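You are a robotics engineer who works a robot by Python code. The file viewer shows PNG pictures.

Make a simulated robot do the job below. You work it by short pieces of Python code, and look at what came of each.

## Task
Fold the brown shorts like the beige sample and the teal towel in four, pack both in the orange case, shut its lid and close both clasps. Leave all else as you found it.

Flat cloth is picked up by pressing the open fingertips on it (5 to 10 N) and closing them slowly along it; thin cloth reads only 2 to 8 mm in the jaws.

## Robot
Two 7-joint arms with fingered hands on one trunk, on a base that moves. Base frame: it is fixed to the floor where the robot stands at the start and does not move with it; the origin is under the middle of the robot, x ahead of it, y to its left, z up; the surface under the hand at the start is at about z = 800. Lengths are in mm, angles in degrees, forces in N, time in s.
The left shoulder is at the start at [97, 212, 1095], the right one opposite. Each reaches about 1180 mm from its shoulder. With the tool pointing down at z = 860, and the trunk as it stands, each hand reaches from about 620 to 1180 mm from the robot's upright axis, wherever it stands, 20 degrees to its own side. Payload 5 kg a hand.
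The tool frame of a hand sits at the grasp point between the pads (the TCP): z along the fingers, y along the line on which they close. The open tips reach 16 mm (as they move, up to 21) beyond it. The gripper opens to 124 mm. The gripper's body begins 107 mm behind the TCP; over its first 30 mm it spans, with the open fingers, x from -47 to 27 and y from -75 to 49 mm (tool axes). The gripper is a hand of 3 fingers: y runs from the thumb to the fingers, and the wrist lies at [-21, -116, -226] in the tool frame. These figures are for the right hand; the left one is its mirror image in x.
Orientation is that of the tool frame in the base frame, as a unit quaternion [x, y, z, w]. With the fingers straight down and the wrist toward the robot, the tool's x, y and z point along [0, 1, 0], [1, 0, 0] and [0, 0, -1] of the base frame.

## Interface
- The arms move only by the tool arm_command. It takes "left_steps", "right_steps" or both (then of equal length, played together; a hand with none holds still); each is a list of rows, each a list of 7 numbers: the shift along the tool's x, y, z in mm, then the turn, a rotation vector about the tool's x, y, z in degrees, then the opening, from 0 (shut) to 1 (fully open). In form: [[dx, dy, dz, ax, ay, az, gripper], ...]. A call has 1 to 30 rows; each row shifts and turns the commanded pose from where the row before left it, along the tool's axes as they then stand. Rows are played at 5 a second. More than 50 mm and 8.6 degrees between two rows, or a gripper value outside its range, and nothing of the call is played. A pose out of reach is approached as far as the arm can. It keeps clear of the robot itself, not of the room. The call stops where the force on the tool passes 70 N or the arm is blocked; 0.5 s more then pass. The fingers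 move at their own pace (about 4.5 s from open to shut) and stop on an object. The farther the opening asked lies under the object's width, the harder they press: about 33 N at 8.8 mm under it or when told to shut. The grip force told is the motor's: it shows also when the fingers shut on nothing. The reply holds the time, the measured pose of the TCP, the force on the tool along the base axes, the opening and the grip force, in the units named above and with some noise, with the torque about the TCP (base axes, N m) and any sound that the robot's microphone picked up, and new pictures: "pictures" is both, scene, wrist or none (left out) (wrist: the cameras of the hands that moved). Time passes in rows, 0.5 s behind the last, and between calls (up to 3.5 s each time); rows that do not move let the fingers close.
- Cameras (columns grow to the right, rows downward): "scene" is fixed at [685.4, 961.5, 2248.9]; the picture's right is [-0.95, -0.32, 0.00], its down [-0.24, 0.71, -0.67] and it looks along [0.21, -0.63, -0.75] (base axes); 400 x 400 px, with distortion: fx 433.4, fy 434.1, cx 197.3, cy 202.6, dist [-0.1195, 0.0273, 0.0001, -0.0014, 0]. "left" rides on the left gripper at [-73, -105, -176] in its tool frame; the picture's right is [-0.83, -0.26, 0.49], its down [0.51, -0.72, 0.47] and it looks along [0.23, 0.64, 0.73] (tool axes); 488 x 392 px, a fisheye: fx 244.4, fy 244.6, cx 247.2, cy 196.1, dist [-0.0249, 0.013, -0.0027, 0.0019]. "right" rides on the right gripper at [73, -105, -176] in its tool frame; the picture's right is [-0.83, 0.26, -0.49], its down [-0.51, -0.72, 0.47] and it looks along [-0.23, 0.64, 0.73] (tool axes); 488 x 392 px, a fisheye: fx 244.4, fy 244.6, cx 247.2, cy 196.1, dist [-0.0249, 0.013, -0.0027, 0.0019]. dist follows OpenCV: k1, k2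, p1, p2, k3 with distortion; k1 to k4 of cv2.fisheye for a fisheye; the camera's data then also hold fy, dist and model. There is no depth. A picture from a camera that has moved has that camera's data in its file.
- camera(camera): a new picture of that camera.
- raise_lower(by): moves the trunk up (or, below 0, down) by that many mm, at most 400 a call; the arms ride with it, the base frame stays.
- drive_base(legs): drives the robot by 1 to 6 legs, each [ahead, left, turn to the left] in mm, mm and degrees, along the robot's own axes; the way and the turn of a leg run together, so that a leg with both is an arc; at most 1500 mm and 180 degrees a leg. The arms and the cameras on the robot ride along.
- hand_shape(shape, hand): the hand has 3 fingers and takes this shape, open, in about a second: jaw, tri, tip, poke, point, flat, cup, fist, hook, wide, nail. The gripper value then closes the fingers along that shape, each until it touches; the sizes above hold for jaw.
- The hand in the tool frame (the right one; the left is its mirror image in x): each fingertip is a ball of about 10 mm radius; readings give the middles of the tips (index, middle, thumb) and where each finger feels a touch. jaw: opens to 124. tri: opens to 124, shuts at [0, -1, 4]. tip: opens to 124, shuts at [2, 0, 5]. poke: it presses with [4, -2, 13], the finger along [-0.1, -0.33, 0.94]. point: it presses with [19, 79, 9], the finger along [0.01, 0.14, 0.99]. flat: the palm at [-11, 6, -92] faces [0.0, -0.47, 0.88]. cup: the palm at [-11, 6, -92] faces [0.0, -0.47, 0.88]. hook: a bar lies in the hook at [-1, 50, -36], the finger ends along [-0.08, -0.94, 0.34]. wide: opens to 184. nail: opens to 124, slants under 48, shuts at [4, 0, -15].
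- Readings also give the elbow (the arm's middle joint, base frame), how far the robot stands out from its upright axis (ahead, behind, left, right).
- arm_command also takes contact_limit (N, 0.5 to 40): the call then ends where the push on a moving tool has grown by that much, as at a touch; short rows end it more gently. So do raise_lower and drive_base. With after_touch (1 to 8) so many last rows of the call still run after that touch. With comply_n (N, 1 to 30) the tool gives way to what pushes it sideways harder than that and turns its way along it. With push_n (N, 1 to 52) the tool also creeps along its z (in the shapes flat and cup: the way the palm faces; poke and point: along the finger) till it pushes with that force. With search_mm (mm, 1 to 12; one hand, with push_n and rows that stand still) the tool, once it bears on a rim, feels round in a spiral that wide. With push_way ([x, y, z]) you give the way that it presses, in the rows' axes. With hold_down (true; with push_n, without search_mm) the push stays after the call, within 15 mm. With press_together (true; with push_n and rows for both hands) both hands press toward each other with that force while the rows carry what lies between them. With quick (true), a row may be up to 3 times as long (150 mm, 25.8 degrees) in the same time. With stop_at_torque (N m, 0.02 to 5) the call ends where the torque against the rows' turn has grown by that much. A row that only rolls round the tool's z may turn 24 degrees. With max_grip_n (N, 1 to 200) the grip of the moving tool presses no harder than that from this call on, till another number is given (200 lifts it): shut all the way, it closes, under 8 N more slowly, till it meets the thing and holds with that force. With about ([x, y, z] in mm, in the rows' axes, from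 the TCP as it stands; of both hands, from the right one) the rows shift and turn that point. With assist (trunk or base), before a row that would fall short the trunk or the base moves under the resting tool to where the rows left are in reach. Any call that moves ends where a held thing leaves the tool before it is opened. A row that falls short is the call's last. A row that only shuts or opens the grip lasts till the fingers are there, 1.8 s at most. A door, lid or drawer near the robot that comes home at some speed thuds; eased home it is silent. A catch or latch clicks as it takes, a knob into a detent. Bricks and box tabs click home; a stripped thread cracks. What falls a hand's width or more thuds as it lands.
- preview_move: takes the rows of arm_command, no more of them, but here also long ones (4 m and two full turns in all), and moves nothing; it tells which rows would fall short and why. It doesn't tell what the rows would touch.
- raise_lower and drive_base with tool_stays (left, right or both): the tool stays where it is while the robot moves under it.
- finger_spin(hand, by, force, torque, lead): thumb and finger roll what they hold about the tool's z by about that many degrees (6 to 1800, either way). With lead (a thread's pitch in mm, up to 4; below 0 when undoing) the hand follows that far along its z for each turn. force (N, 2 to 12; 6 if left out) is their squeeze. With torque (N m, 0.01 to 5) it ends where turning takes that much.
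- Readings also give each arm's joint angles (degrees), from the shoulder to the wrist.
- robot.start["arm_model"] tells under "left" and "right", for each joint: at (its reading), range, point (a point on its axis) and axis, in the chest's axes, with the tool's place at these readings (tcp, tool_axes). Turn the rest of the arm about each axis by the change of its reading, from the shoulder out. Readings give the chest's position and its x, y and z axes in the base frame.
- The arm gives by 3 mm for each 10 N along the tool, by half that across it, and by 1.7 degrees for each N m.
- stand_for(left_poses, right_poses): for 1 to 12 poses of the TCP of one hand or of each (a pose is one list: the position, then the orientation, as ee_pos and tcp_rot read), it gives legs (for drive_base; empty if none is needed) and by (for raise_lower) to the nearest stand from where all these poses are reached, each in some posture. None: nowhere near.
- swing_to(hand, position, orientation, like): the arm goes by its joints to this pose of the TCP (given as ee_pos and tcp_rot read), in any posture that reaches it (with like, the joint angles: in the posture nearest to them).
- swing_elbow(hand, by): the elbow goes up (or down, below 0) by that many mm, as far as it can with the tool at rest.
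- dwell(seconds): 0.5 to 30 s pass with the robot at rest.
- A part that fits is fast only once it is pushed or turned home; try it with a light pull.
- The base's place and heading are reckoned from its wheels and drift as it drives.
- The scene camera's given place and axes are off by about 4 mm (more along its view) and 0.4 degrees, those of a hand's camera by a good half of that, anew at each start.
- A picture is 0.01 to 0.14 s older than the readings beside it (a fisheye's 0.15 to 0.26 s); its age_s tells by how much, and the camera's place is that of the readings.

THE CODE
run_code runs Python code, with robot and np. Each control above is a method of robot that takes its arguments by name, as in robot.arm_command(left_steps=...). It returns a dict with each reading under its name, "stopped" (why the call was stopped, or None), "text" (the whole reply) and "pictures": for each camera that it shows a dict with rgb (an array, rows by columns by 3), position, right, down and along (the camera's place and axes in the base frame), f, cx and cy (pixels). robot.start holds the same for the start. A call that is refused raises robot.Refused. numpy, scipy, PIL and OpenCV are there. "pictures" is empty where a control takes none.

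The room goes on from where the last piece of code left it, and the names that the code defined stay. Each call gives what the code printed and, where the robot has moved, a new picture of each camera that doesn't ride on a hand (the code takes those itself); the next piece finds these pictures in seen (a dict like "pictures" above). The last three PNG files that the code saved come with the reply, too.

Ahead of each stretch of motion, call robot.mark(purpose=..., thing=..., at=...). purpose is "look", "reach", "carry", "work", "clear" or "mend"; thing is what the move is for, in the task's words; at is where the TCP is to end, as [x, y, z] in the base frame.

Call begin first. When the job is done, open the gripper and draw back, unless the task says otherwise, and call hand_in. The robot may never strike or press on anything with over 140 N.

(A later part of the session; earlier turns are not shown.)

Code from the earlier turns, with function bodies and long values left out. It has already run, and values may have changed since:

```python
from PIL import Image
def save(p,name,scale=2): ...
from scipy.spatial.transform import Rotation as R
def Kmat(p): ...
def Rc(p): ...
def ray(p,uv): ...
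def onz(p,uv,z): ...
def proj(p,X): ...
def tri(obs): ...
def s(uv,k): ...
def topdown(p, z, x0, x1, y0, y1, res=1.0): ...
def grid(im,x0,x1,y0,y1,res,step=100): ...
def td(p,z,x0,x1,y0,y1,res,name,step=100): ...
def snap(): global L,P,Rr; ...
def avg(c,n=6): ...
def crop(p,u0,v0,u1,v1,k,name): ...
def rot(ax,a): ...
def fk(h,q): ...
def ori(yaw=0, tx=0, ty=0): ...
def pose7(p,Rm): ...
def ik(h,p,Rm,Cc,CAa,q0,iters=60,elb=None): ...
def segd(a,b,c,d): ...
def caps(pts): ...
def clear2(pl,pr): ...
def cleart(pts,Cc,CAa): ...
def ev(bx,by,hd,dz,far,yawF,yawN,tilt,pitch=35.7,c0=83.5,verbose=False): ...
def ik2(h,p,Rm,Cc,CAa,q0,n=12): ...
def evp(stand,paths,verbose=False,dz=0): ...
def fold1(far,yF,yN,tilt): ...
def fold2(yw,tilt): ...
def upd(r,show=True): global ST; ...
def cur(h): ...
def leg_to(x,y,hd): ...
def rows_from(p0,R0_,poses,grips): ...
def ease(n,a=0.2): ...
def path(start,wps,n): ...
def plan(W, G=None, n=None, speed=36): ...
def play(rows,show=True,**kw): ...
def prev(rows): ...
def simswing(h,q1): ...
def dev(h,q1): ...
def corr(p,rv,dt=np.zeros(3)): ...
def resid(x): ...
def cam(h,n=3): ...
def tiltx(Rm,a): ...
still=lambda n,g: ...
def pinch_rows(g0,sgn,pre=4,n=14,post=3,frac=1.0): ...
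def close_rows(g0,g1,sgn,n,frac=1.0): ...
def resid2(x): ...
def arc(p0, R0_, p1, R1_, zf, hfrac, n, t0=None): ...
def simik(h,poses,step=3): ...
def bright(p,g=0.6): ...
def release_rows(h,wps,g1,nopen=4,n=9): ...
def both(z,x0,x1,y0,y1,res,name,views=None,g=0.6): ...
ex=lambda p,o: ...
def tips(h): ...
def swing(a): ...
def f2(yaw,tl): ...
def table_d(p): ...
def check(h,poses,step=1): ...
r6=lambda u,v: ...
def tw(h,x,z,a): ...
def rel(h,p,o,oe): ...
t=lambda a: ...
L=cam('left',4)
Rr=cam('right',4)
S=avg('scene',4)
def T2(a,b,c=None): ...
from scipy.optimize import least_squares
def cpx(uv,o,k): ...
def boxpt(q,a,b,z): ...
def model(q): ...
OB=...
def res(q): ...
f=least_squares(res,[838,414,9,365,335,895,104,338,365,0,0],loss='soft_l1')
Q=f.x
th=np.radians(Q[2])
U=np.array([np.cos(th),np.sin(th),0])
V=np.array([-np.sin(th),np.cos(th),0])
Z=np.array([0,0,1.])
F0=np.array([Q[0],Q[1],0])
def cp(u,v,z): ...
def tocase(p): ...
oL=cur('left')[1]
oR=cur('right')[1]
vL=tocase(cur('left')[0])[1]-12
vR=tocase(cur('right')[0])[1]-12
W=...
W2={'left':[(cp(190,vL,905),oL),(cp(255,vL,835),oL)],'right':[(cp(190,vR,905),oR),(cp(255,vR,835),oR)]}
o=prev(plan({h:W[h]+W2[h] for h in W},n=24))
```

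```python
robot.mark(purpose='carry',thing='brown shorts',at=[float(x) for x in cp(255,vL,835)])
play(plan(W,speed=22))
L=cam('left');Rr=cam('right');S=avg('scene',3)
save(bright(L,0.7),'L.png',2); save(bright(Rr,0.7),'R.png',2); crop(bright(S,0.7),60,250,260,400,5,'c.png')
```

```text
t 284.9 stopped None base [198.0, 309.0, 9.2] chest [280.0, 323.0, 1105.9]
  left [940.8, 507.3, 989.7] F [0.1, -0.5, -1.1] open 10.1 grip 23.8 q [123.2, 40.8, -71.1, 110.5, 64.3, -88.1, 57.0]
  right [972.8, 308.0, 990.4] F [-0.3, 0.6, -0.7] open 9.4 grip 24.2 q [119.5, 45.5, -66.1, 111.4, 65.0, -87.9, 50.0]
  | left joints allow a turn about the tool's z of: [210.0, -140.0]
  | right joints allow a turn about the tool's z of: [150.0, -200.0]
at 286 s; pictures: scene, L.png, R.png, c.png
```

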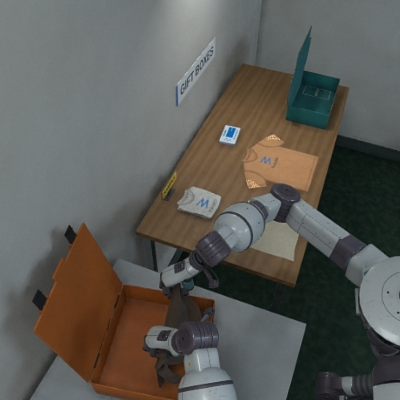

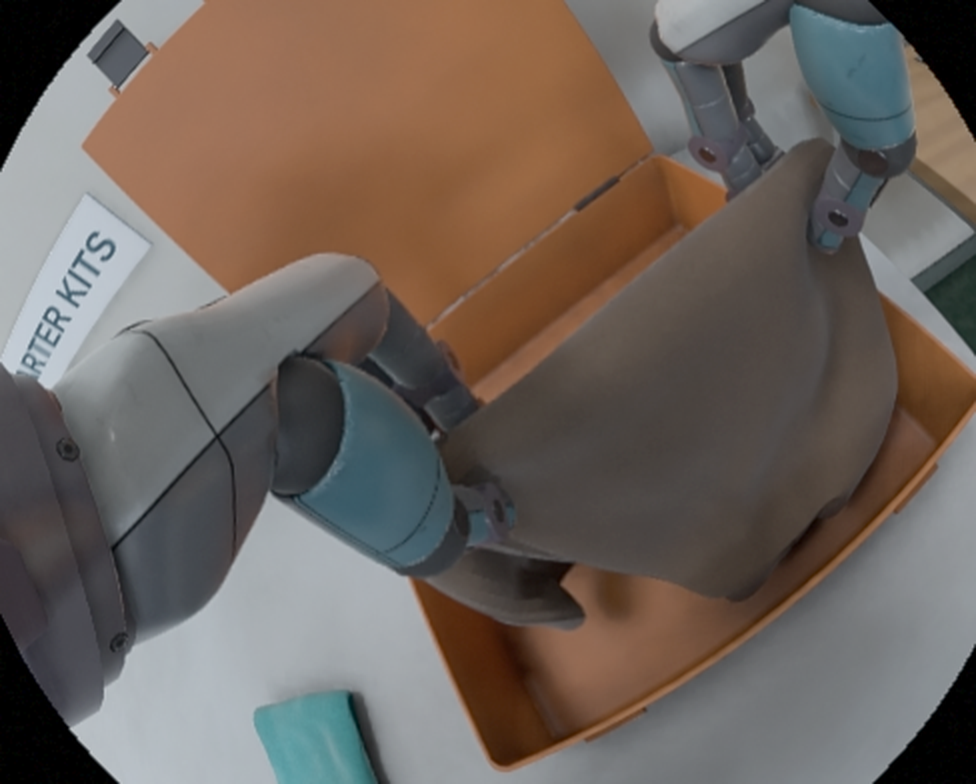

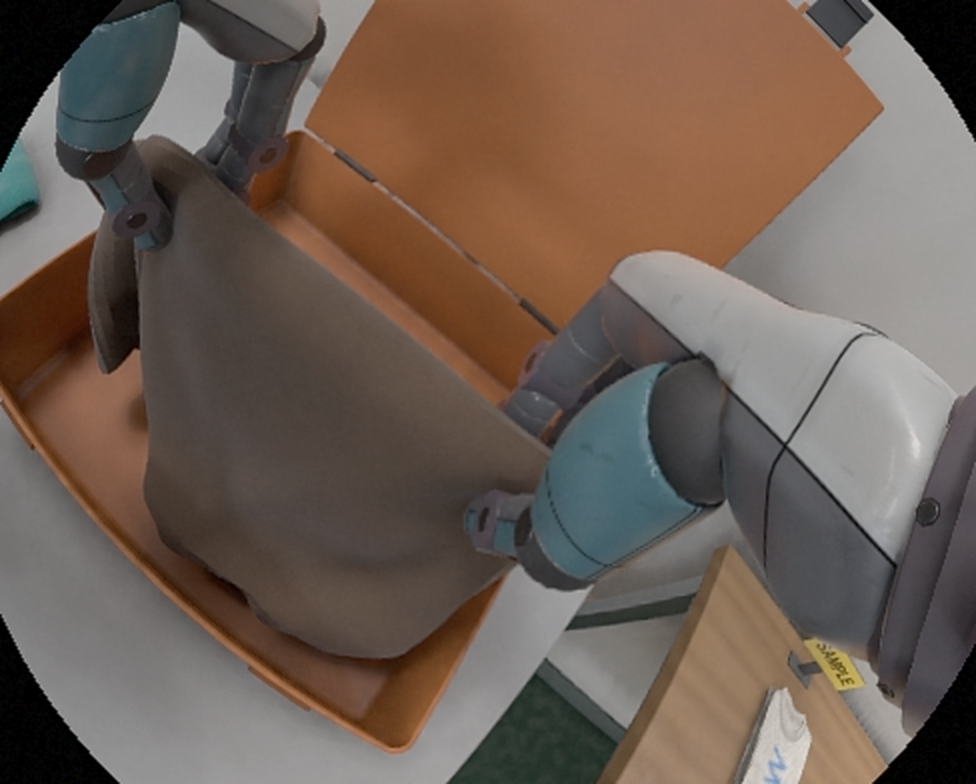

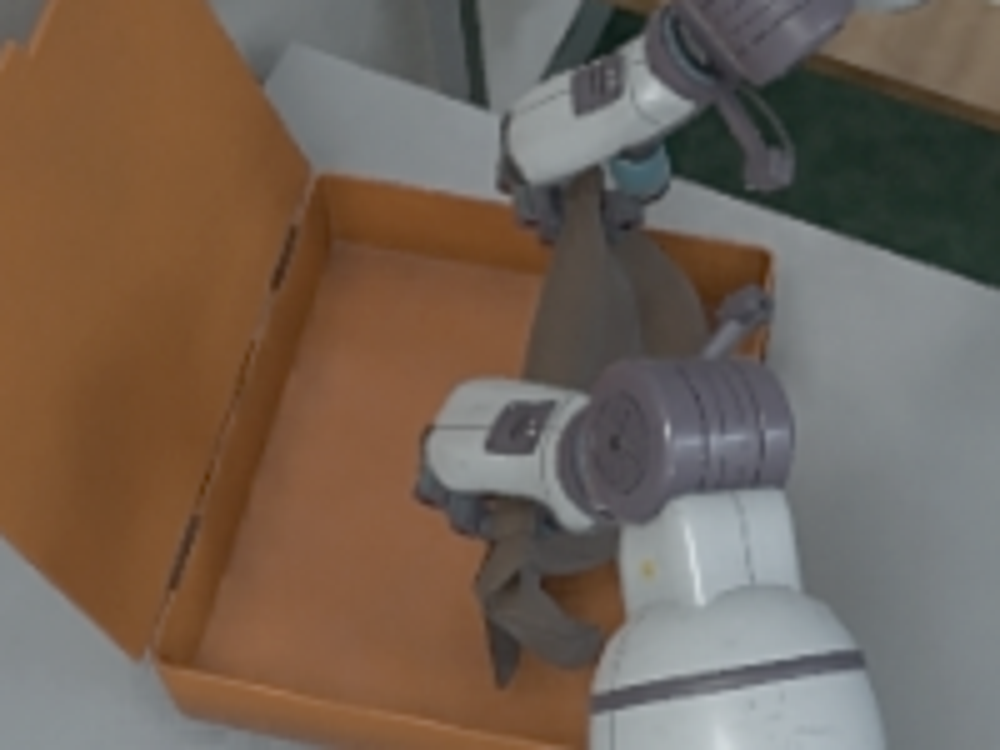

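```python
for p,pts in ((L,[(740,600),(780,560),(830,515),(880,450),(897,390),(578,626)]),(Rr,[(145,490),(165,540),(245,600),(300,645),(390,657),(108,372)])):
    for z in (810,830): print(z,tocase(onz(p,np.array([s(x,2) for x in pts]).reshape(-1,2),z)).tolist())
print(tocase(T2((578,626),(108,372))[0]), tocase(T2((740,600),(165,540))[0]),tocase(T2((825,515),(247,603))[0]))
Image.fromarray(bright(L,0.55)['rgb'][130:340,280:488]).resize((1040,1050),Image.BICUBIC).save('a.png')
Image.fromarray(bright(Rr,0.55)['rgb'][170:380,40:260]).resize((1100,1050),Image.BICUBIC).save('b.png')
```

```text
810 [[22.6, 12.7, 810.0], [27.3, -26.3, 810.0], [27.6, -74.7, 810.0], [35.7, -137.4, 810.0], [58.1, -184.6, 810.0], [76.4, 121.6, 810.0]]
830 [[21.6, 13.0, 830.0], [26.0, -23.8, 830.0], [26.3, -69.5, 830.0], [33.9, -128.7, 830.0], [55.1, -173.3, 830.0], [72.3, 115.8, 830.0]]
810 [[38.2, 40.9, 810.0], [22.3, 5.8, 810.0], [28.6, -63.5, 810.0], [26.9, -112.2, 810.0], [57.9, -170.7, 810.0], [78.6, 132.6, 810.0]]
830 [[36.6, 34.6, 830.0], [21.7, 1.5, 830.0], [27.6, -64.0, 830.0], [26.1, -109.8, 830.0], [55.2, -165.1, 830.0], [74.8, 121.2, 830.0]]
[ 69.8 110.3 848.9] [ 23.6  11.9 783.3] [ 27.5 -65.8 835.3]
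at 286 s; pictures: a.png, b.png
```

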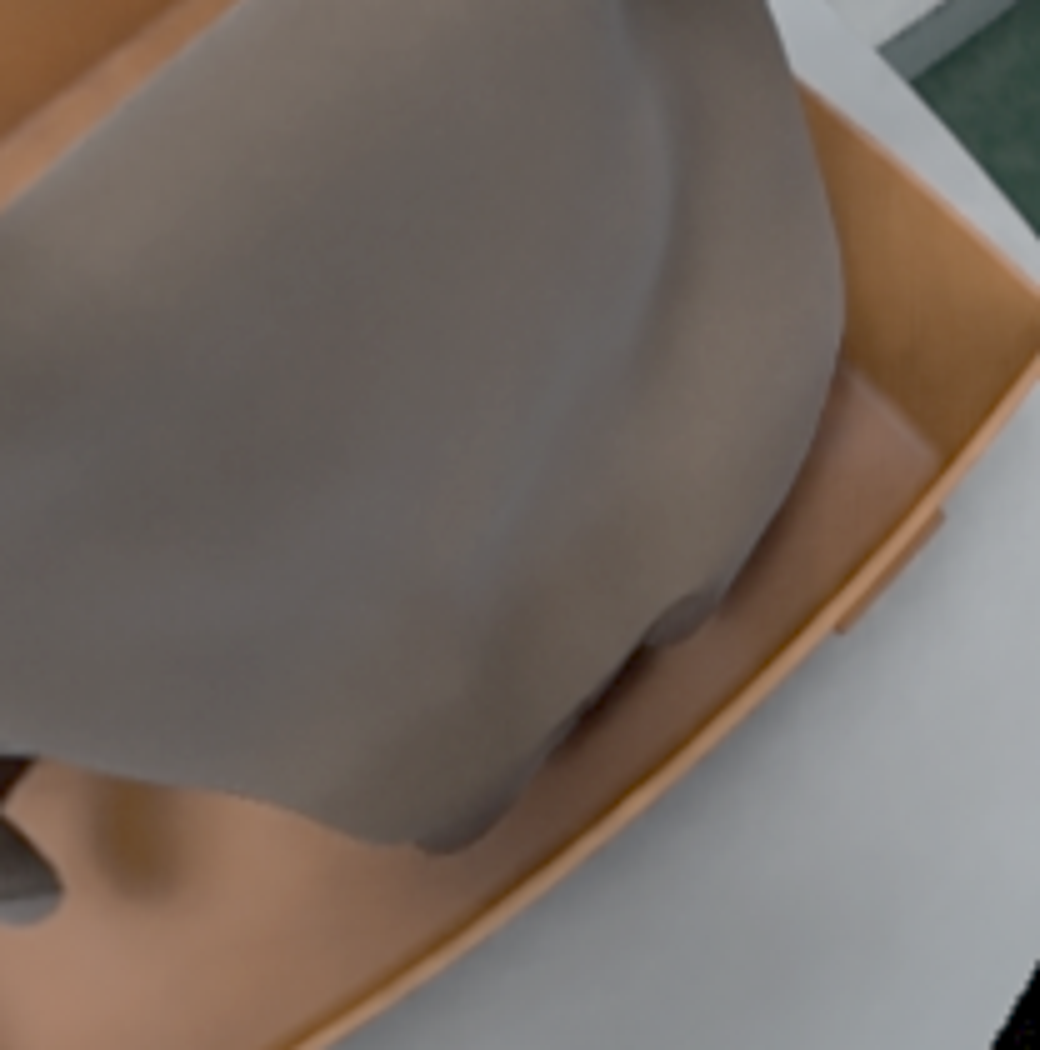

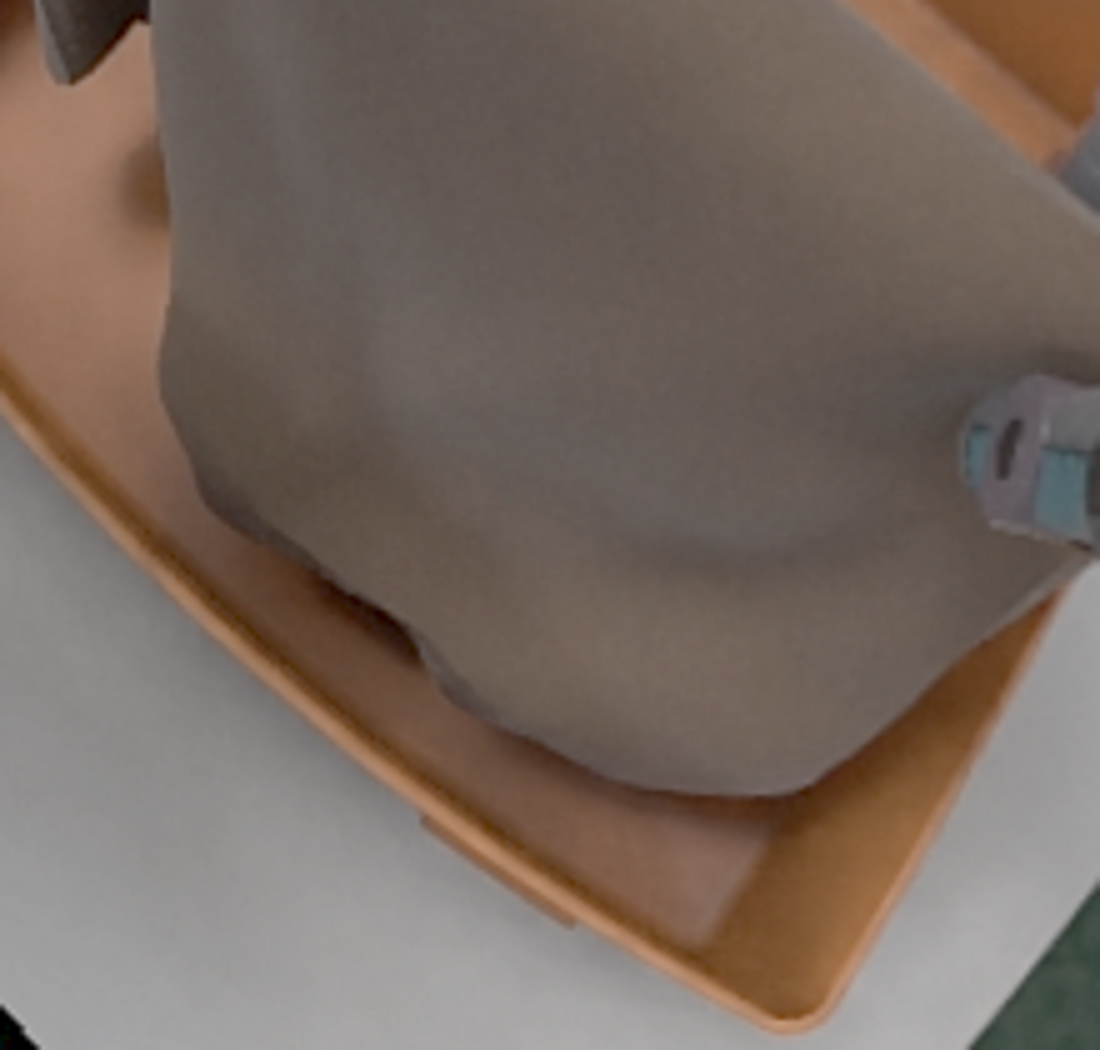

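```python
vL+=4; vR+=4
W={'left':[(cp(160,vL,968),oL),(cp(198,vL,925),oL)],'right':[(cp(160,vR,968),oR),(cp(198,vR,925),oR)]}
play(plan(W,n=8))
L=cam('left');Rr=cam('right');S=avg('scene',3)
save(bright(L,0.6),'L.png',2); save(bright(Rr,0.6),'R.png',2); crop(bright(S,0.7),60,250,260,400,5,'c.png')
```

```text
t 288.5 stopped None base [198.0, 309.0, 9.2] chest [279.9, 323.1, 1105.5]
  left [1019.8, 524.6, 925.9] F [0.2, -0.5, -0.3] open 10.1 grip 23.7 q [119.5, 37.6, -74.0, 99.1, 59.9, -80.1, 50.9]
  right [1050.5, 324.1, 925.6] F [-0.4, 0.7, -0.5] open 9.4 grip 24.3 q [116.1, 41.1, -69.4, 100.2, 59.7, -80.4, 44.7]
  | left joints allow a turn about the tool's z of: [190.0, -150.0]
  | right joints allow a turn about the tool's z of: [150.0, -190.0]
at 289 s; pictures: scene, L.png, R.png, c.png
```

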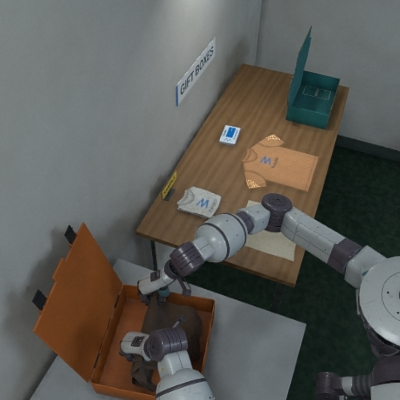

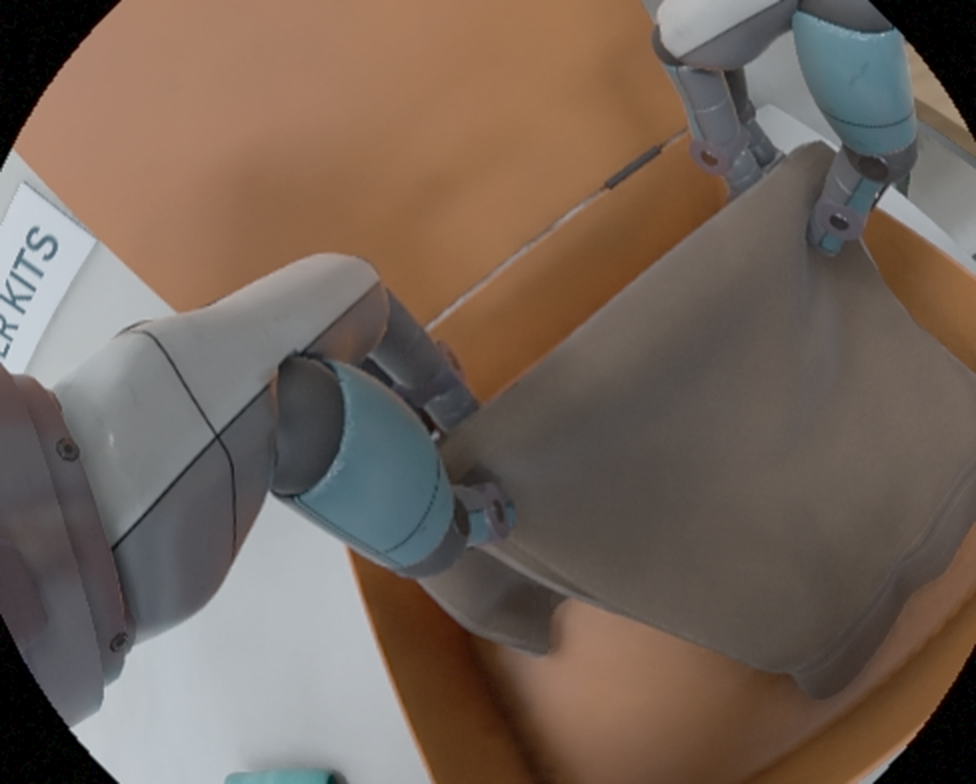

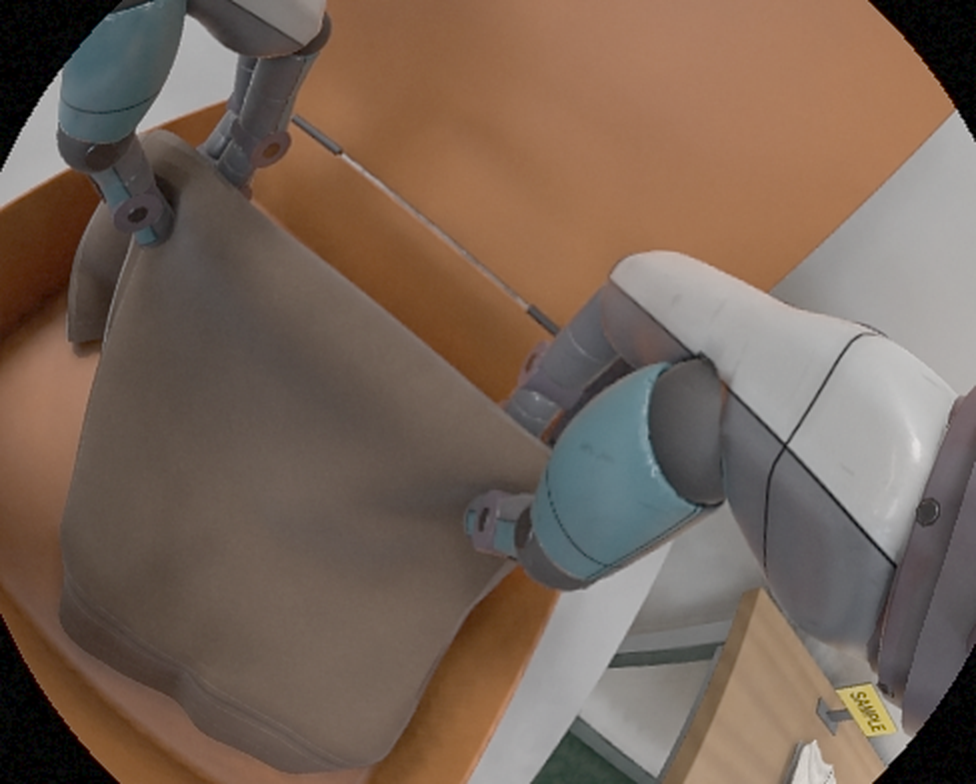

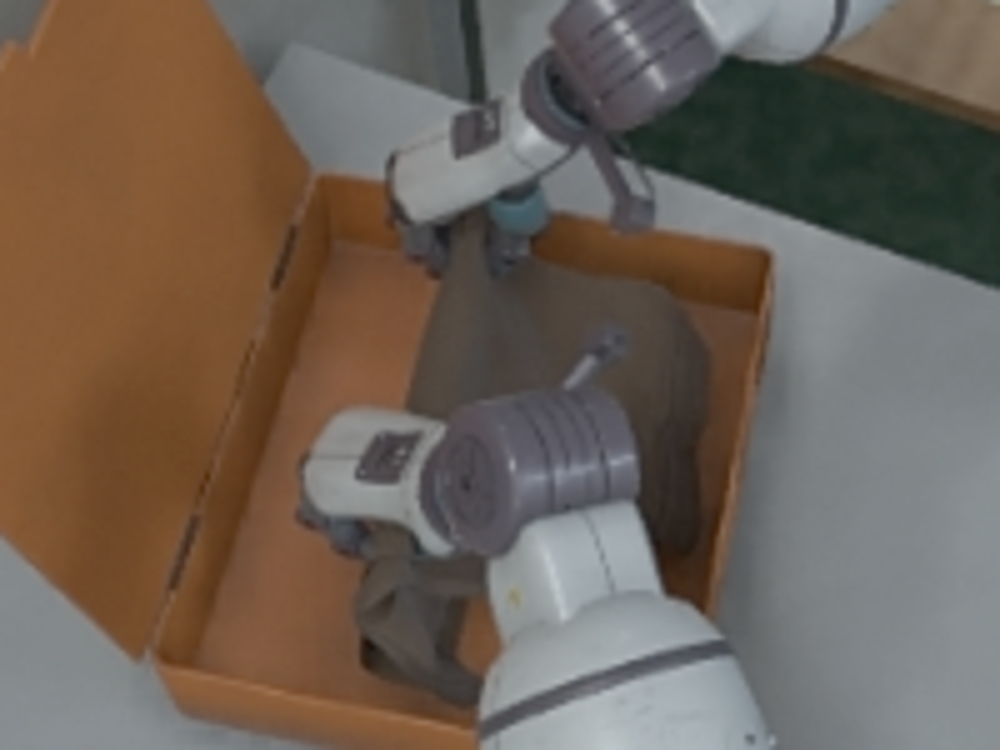

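```python
def topcase(p,z,u0=-30,u1=370,v0=-210,v1=210,res=0.5,g=0.6):
    import cv2
    uu=np.arange(u1,u0,-res); vv=np.arange(v1,v0,-res)
    A,B=np.meshgrid(uu,vv,indexing='ij'); X=F0+A[...,None]*U+B[...,None]*V+z*Z
    px=proj(p,X.reshape(-1,3)).reshape(A.shape+(2,)).astype(np.float32)
    im=cv2.remap(bright(p,g)['rgb'],px[...,0],px[...,1],cv2.INTER_CUBIC).copy()
    for u in range(0,int(u1),50):
        r=int((u1-u)/res); im[r,::4]=255; cv2.putText(im,str(u),(2,r-2),0,0.4,(255,255,0))
    for v in range(-200,int(v1),50):
        c=int((v1-v)/res)
        if 0<=c<im.shape[1]: im[::4,c]=255; cv2.putText(im,str(v),(c+2,12),0,0.4,(255,255,0))
    cv2.rectangle(im,(int((v1-180)/res),int((u1-333)/res)),(int((v1+180)/res),int((u1-4)/res)),(0,255,0),1)
    return im
Image.fromarray(np.hstack([topcase(L,812),topcase(Rr,812)])).save('a.png')
Sx=dict(S); Sx['position']=np.array(S['position'])-np.array([Q[9],Q[10],0])
Image.fromarray(topcase(Sx,815)).save('b.png')
```

```text
at 289 s; pictures: a.png, b.png
```

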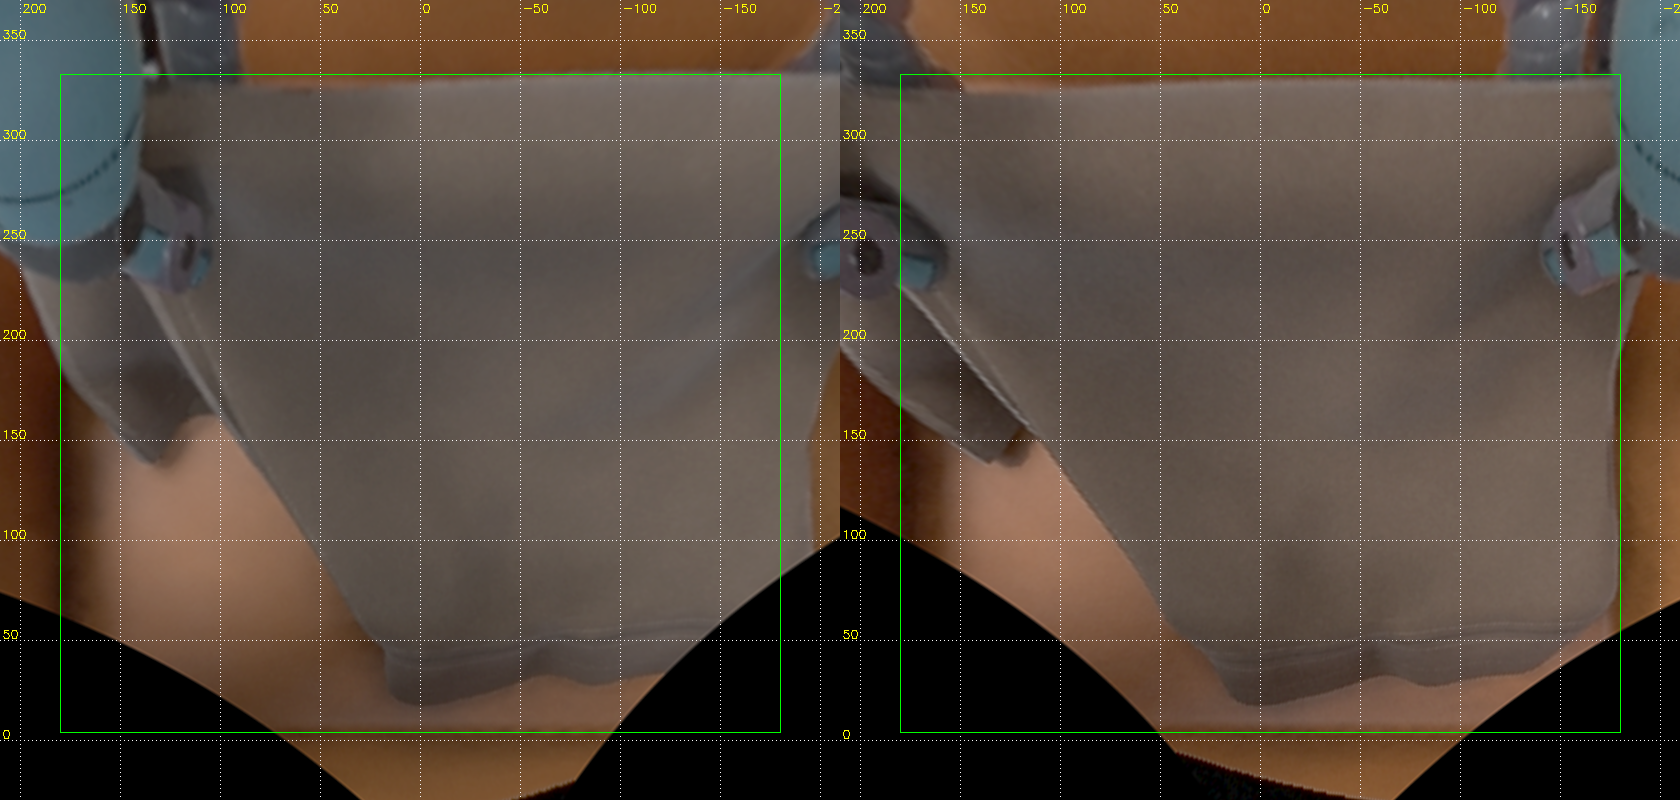

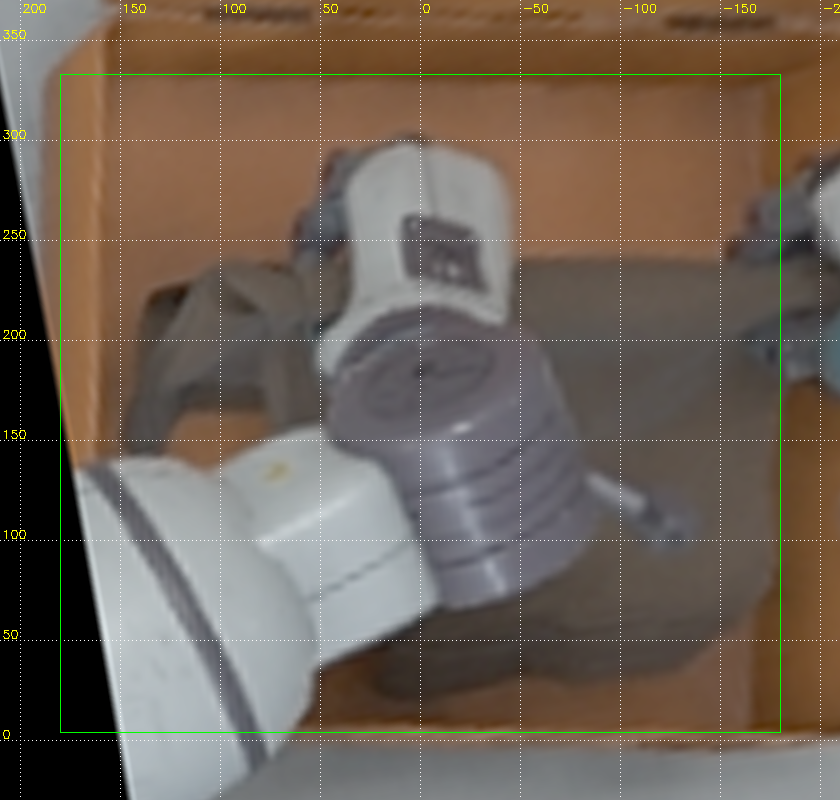

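```python
robot.mark(purpose='mend',thing='brown shorts',at=[float(x) for x in cp(74,vL+8,992)])
vL+=8; vR+=8
W={'left':[(cp(160,vL,975),oL),(cp(115,vL,996),oL),(cp(74,vL,993),oL)],'right':[(cp(160,vR,975),oR),(cp(115,vR,996),oR),(cp(74,vR,993),oR)]}
play(plan(W,n=11))
L=cam('left');Rr=cam('right');S=avg('scene',3)
save(bright(L,0.6),'L.png',2); save(bright(Rr,0.6),'R.png',2); crop(bright(S,0.7),60,250,260,400,5,'c.png')
```

```text
t 291.3 stopped None base [198.0, 309.0, 9.2] chest [280.1, 323.2, 1106.0]
  left [895.5, 512.5, 992.3] F [0.6, -0.5, -1.3] open 10.1 grip 24.3 q [123.1, 44.4, -70.2, 117.5, 65.5, -89.8, 60.2]
  right [928.5, 313.2, 992.8] F [-0.3, 0.7, -0.8] open 9.4 grip 23.5 q [119.4, 46.4, -65.4, 117.7, 65.5, -90.6, 54.8]
  | left joints allow a turn about the tool's z of: [220.0, -140.0]
  | right joints allow a turn about the tool's z of: [140.0, -210.0]
at 294 s; pictures: scene, L.png, R.png, c.png
```

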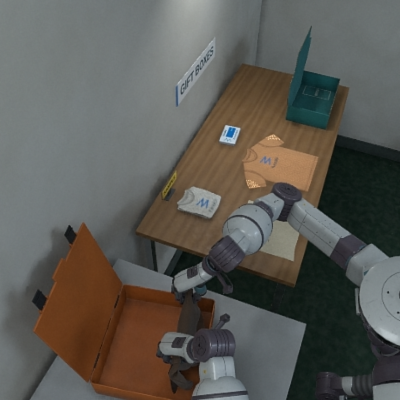

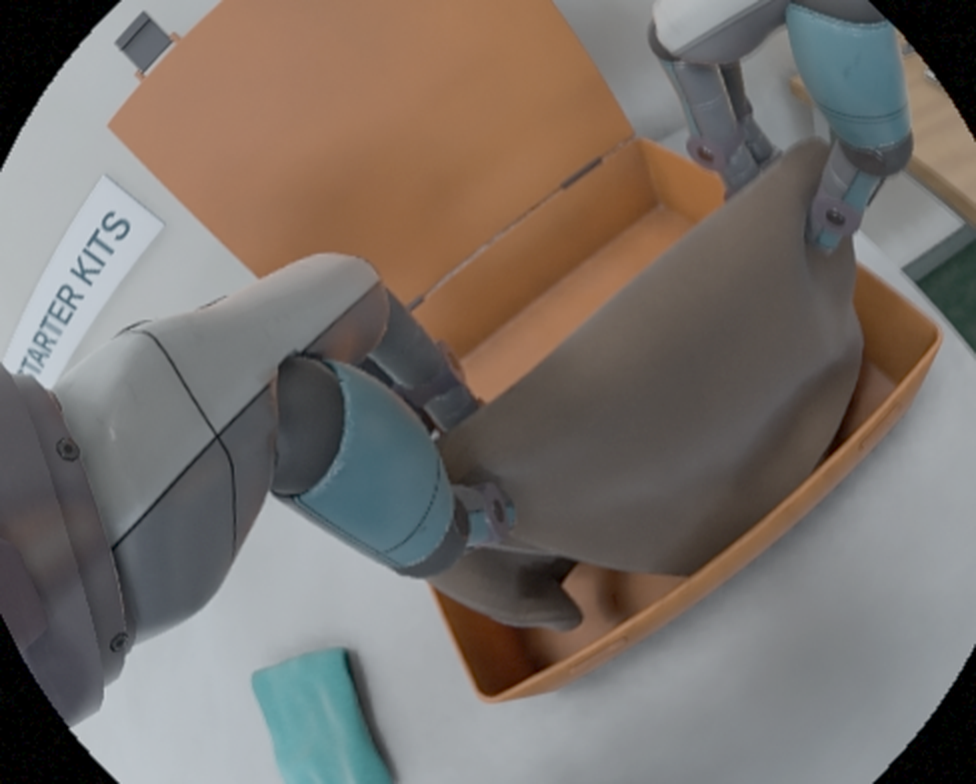

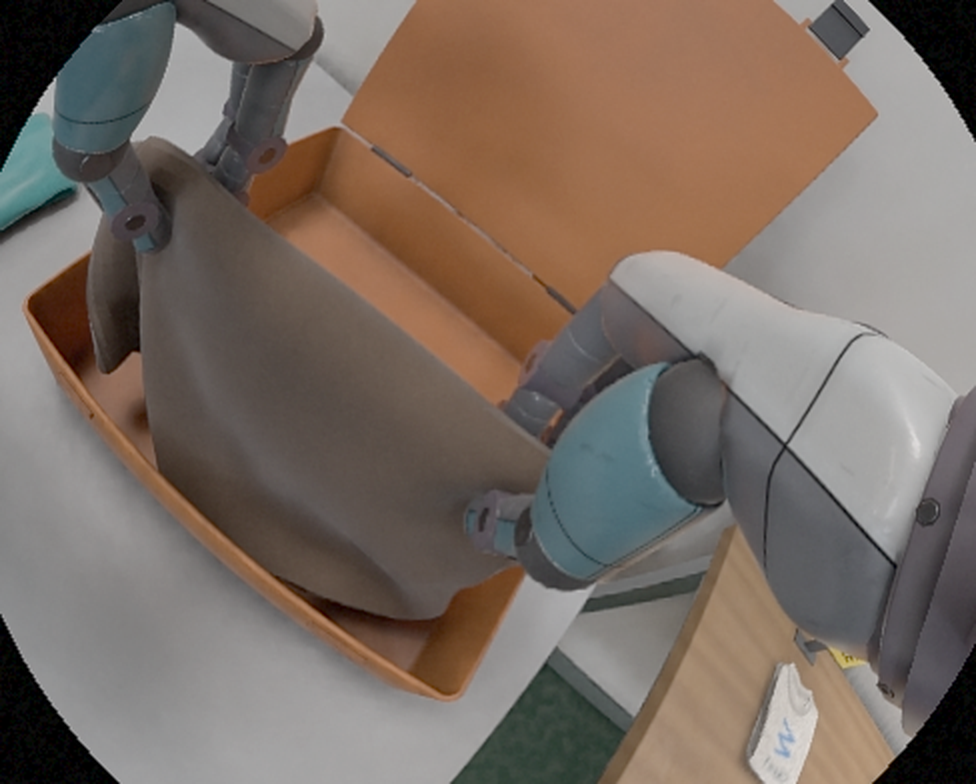

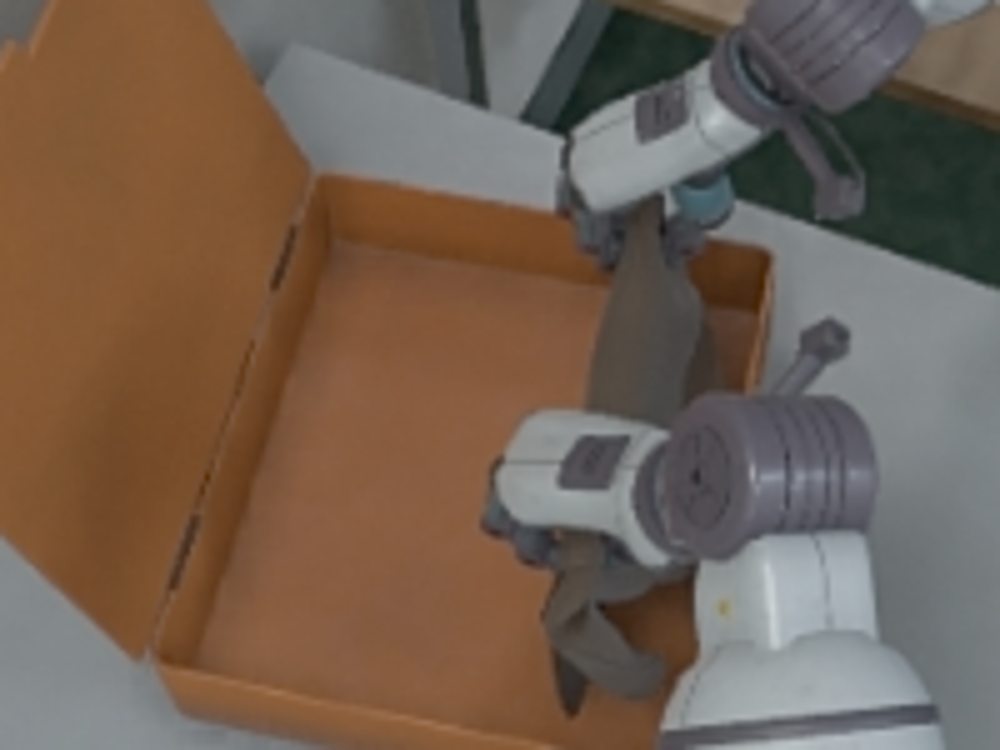

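```python
robot.mark(purpose='carry',thing='brown shorts',at=[float(x) for x in cp(255,vL,835)])
wp=[(84,970),(104,950),(150,920),(205,880)]
W={'left':[(cp(u,vL,z),oL) for u,z in wp],'right':[(cp(u,vR,z),oR) for u,z in wp]}
play(plan(W,n=13))
L=cam('left');Rr=cam('right');S=avg('scene',3)
save(bright(L,0.6),'L.png',2); save(bright(Rr,0.6),'R.png',2)
def sx():
    Sx=dict(S); Sx['position']=np.array(S['position'])-np.array([Q[9],Q[10],0]); return Sx
Image.fromarray(np.hstack([topcase(L,812,res=0.7),topcase(Rr,812,res=0.7),topcase(sx(),815,res=0.7)])).save('a.png')
```

```text
t 296.7 stopped None base [198.0, 309.0, 9.2] chest [279.8, 323.0, 1106.0]
  left [1025.3, 531.3, 880.1] F [-0.1, -0.3, -0.7] open 10.1 grip 23.9 q [116.4, 38.3, -75.5, 98.5, 57.6, -76.0, 50.5]
  right [1057.2, 333.4, 880.2] F [-0.2, 0.7, -0.5] open 9.4 grip 23.7 q [112.9, 40.2, -70.5, 99.1, 56.7, -77.6, 45.2]
  | left joints allow a turn about the tool's z of: [190.0, -150.0]
  | right joints allow a turn about the tool's z of: [150.0, -190.0]
at 297 s; pictures: scene, L.png, R.png, a.png
```

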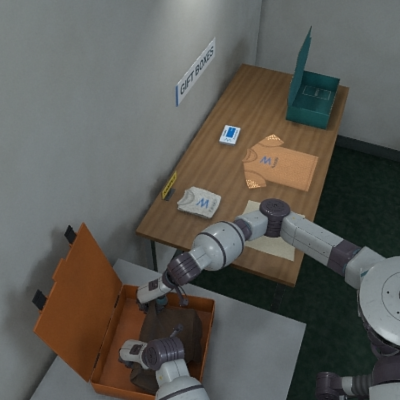

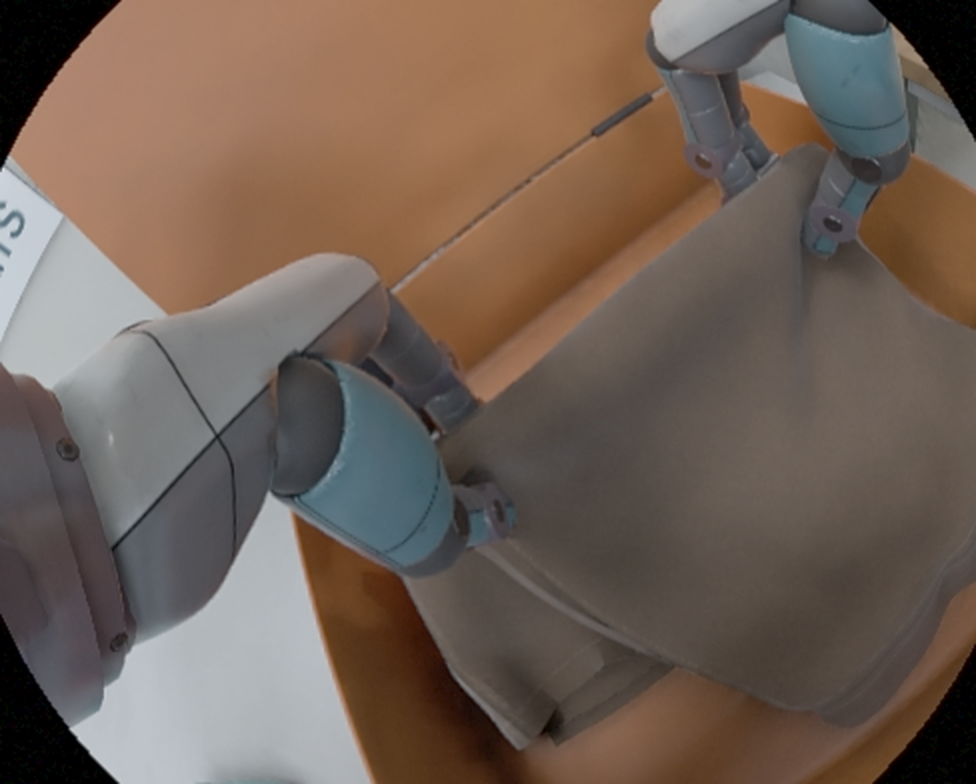

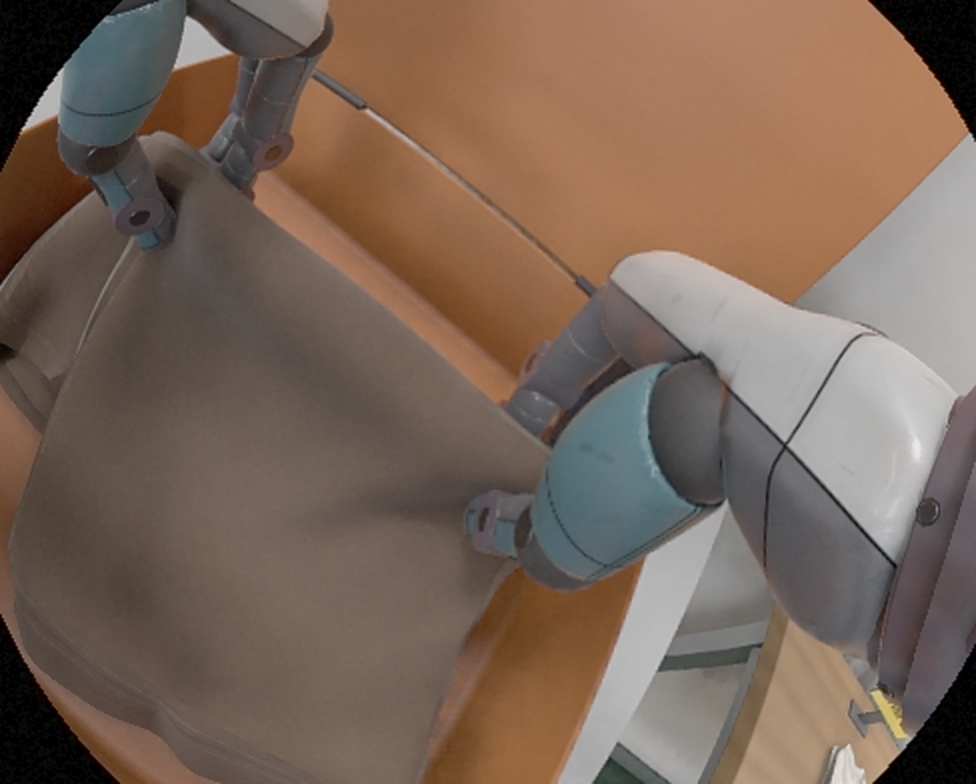

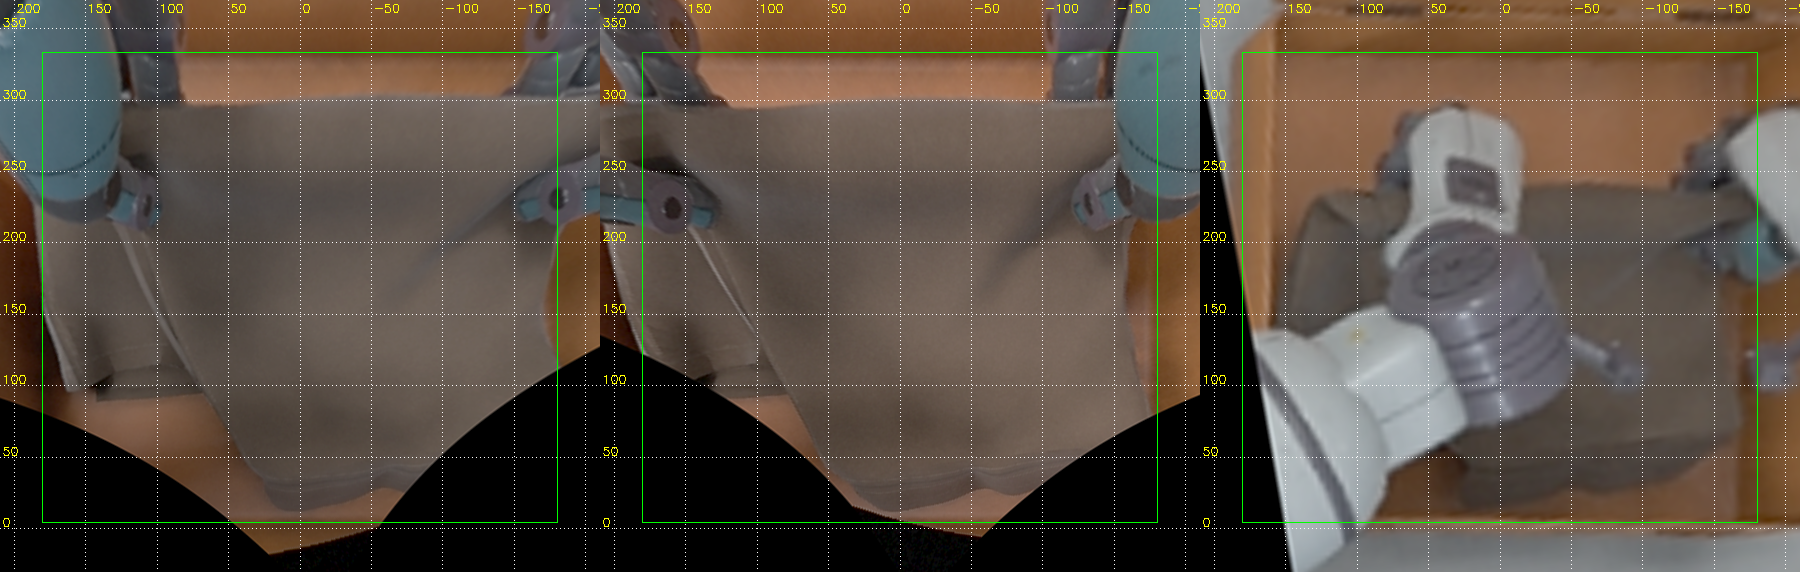

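```python
tl=lambda o,a: R.from_rotvec(V*np.radians(a)).as_matrix()@o
oL2=tl(oL,10); oR2=tl(oR,10)
W={'left':[(cp(238,vL,855),tl(oL,6)),(cp(260,vL,834),oL2)],'right':[(cp(238,vR,855),tl(oR,6)),(cp(260,vR,834),oR2)]}
print(oL2[:,2])
play(plan(W,n=7),contact_limit=8)
L=cam('left');Rr=cam('right');S=avg('scene',3)
save(bright(L,0.6),'L.png',2); save(bright(Rr,0.6),'R.png',2)
Image.fromarray(np.hstack([topcase(L,812,res=0.7),topcase(Rr,812,res=0.7),topcase(sx(),815,res=0.7)])).save('a.png')
```

```text
[-0.2 -0.  -1. ]
t 300.2 stopped None base [198.0, 309.0, 9.2] chest [280.1, 322.8, 1106.7]
  left [1079.5, 542.2, 833.7] F [-0.1, -0.6, -0.5] open 10.1 grip 23.7 q [115.6, 31.0, -75.9, 80.3, 65.1, -76.3, 40.5]
  right [1110.5, 342.7, 833.9] F [-1.2, 0.4, -0.6] open 9.0 grip 23.6 q [113.0, 32.5, -71.5, 80.8, 64.0, -77.8, 35.3]
  | left joints allow a turn about the tool's z of: [100.0, -120.0]
  | right joints allow a turn about the tool's z of: [120.0, -100.0]
at 300 s; pictures: scene, L.png, R.png, a.png
```

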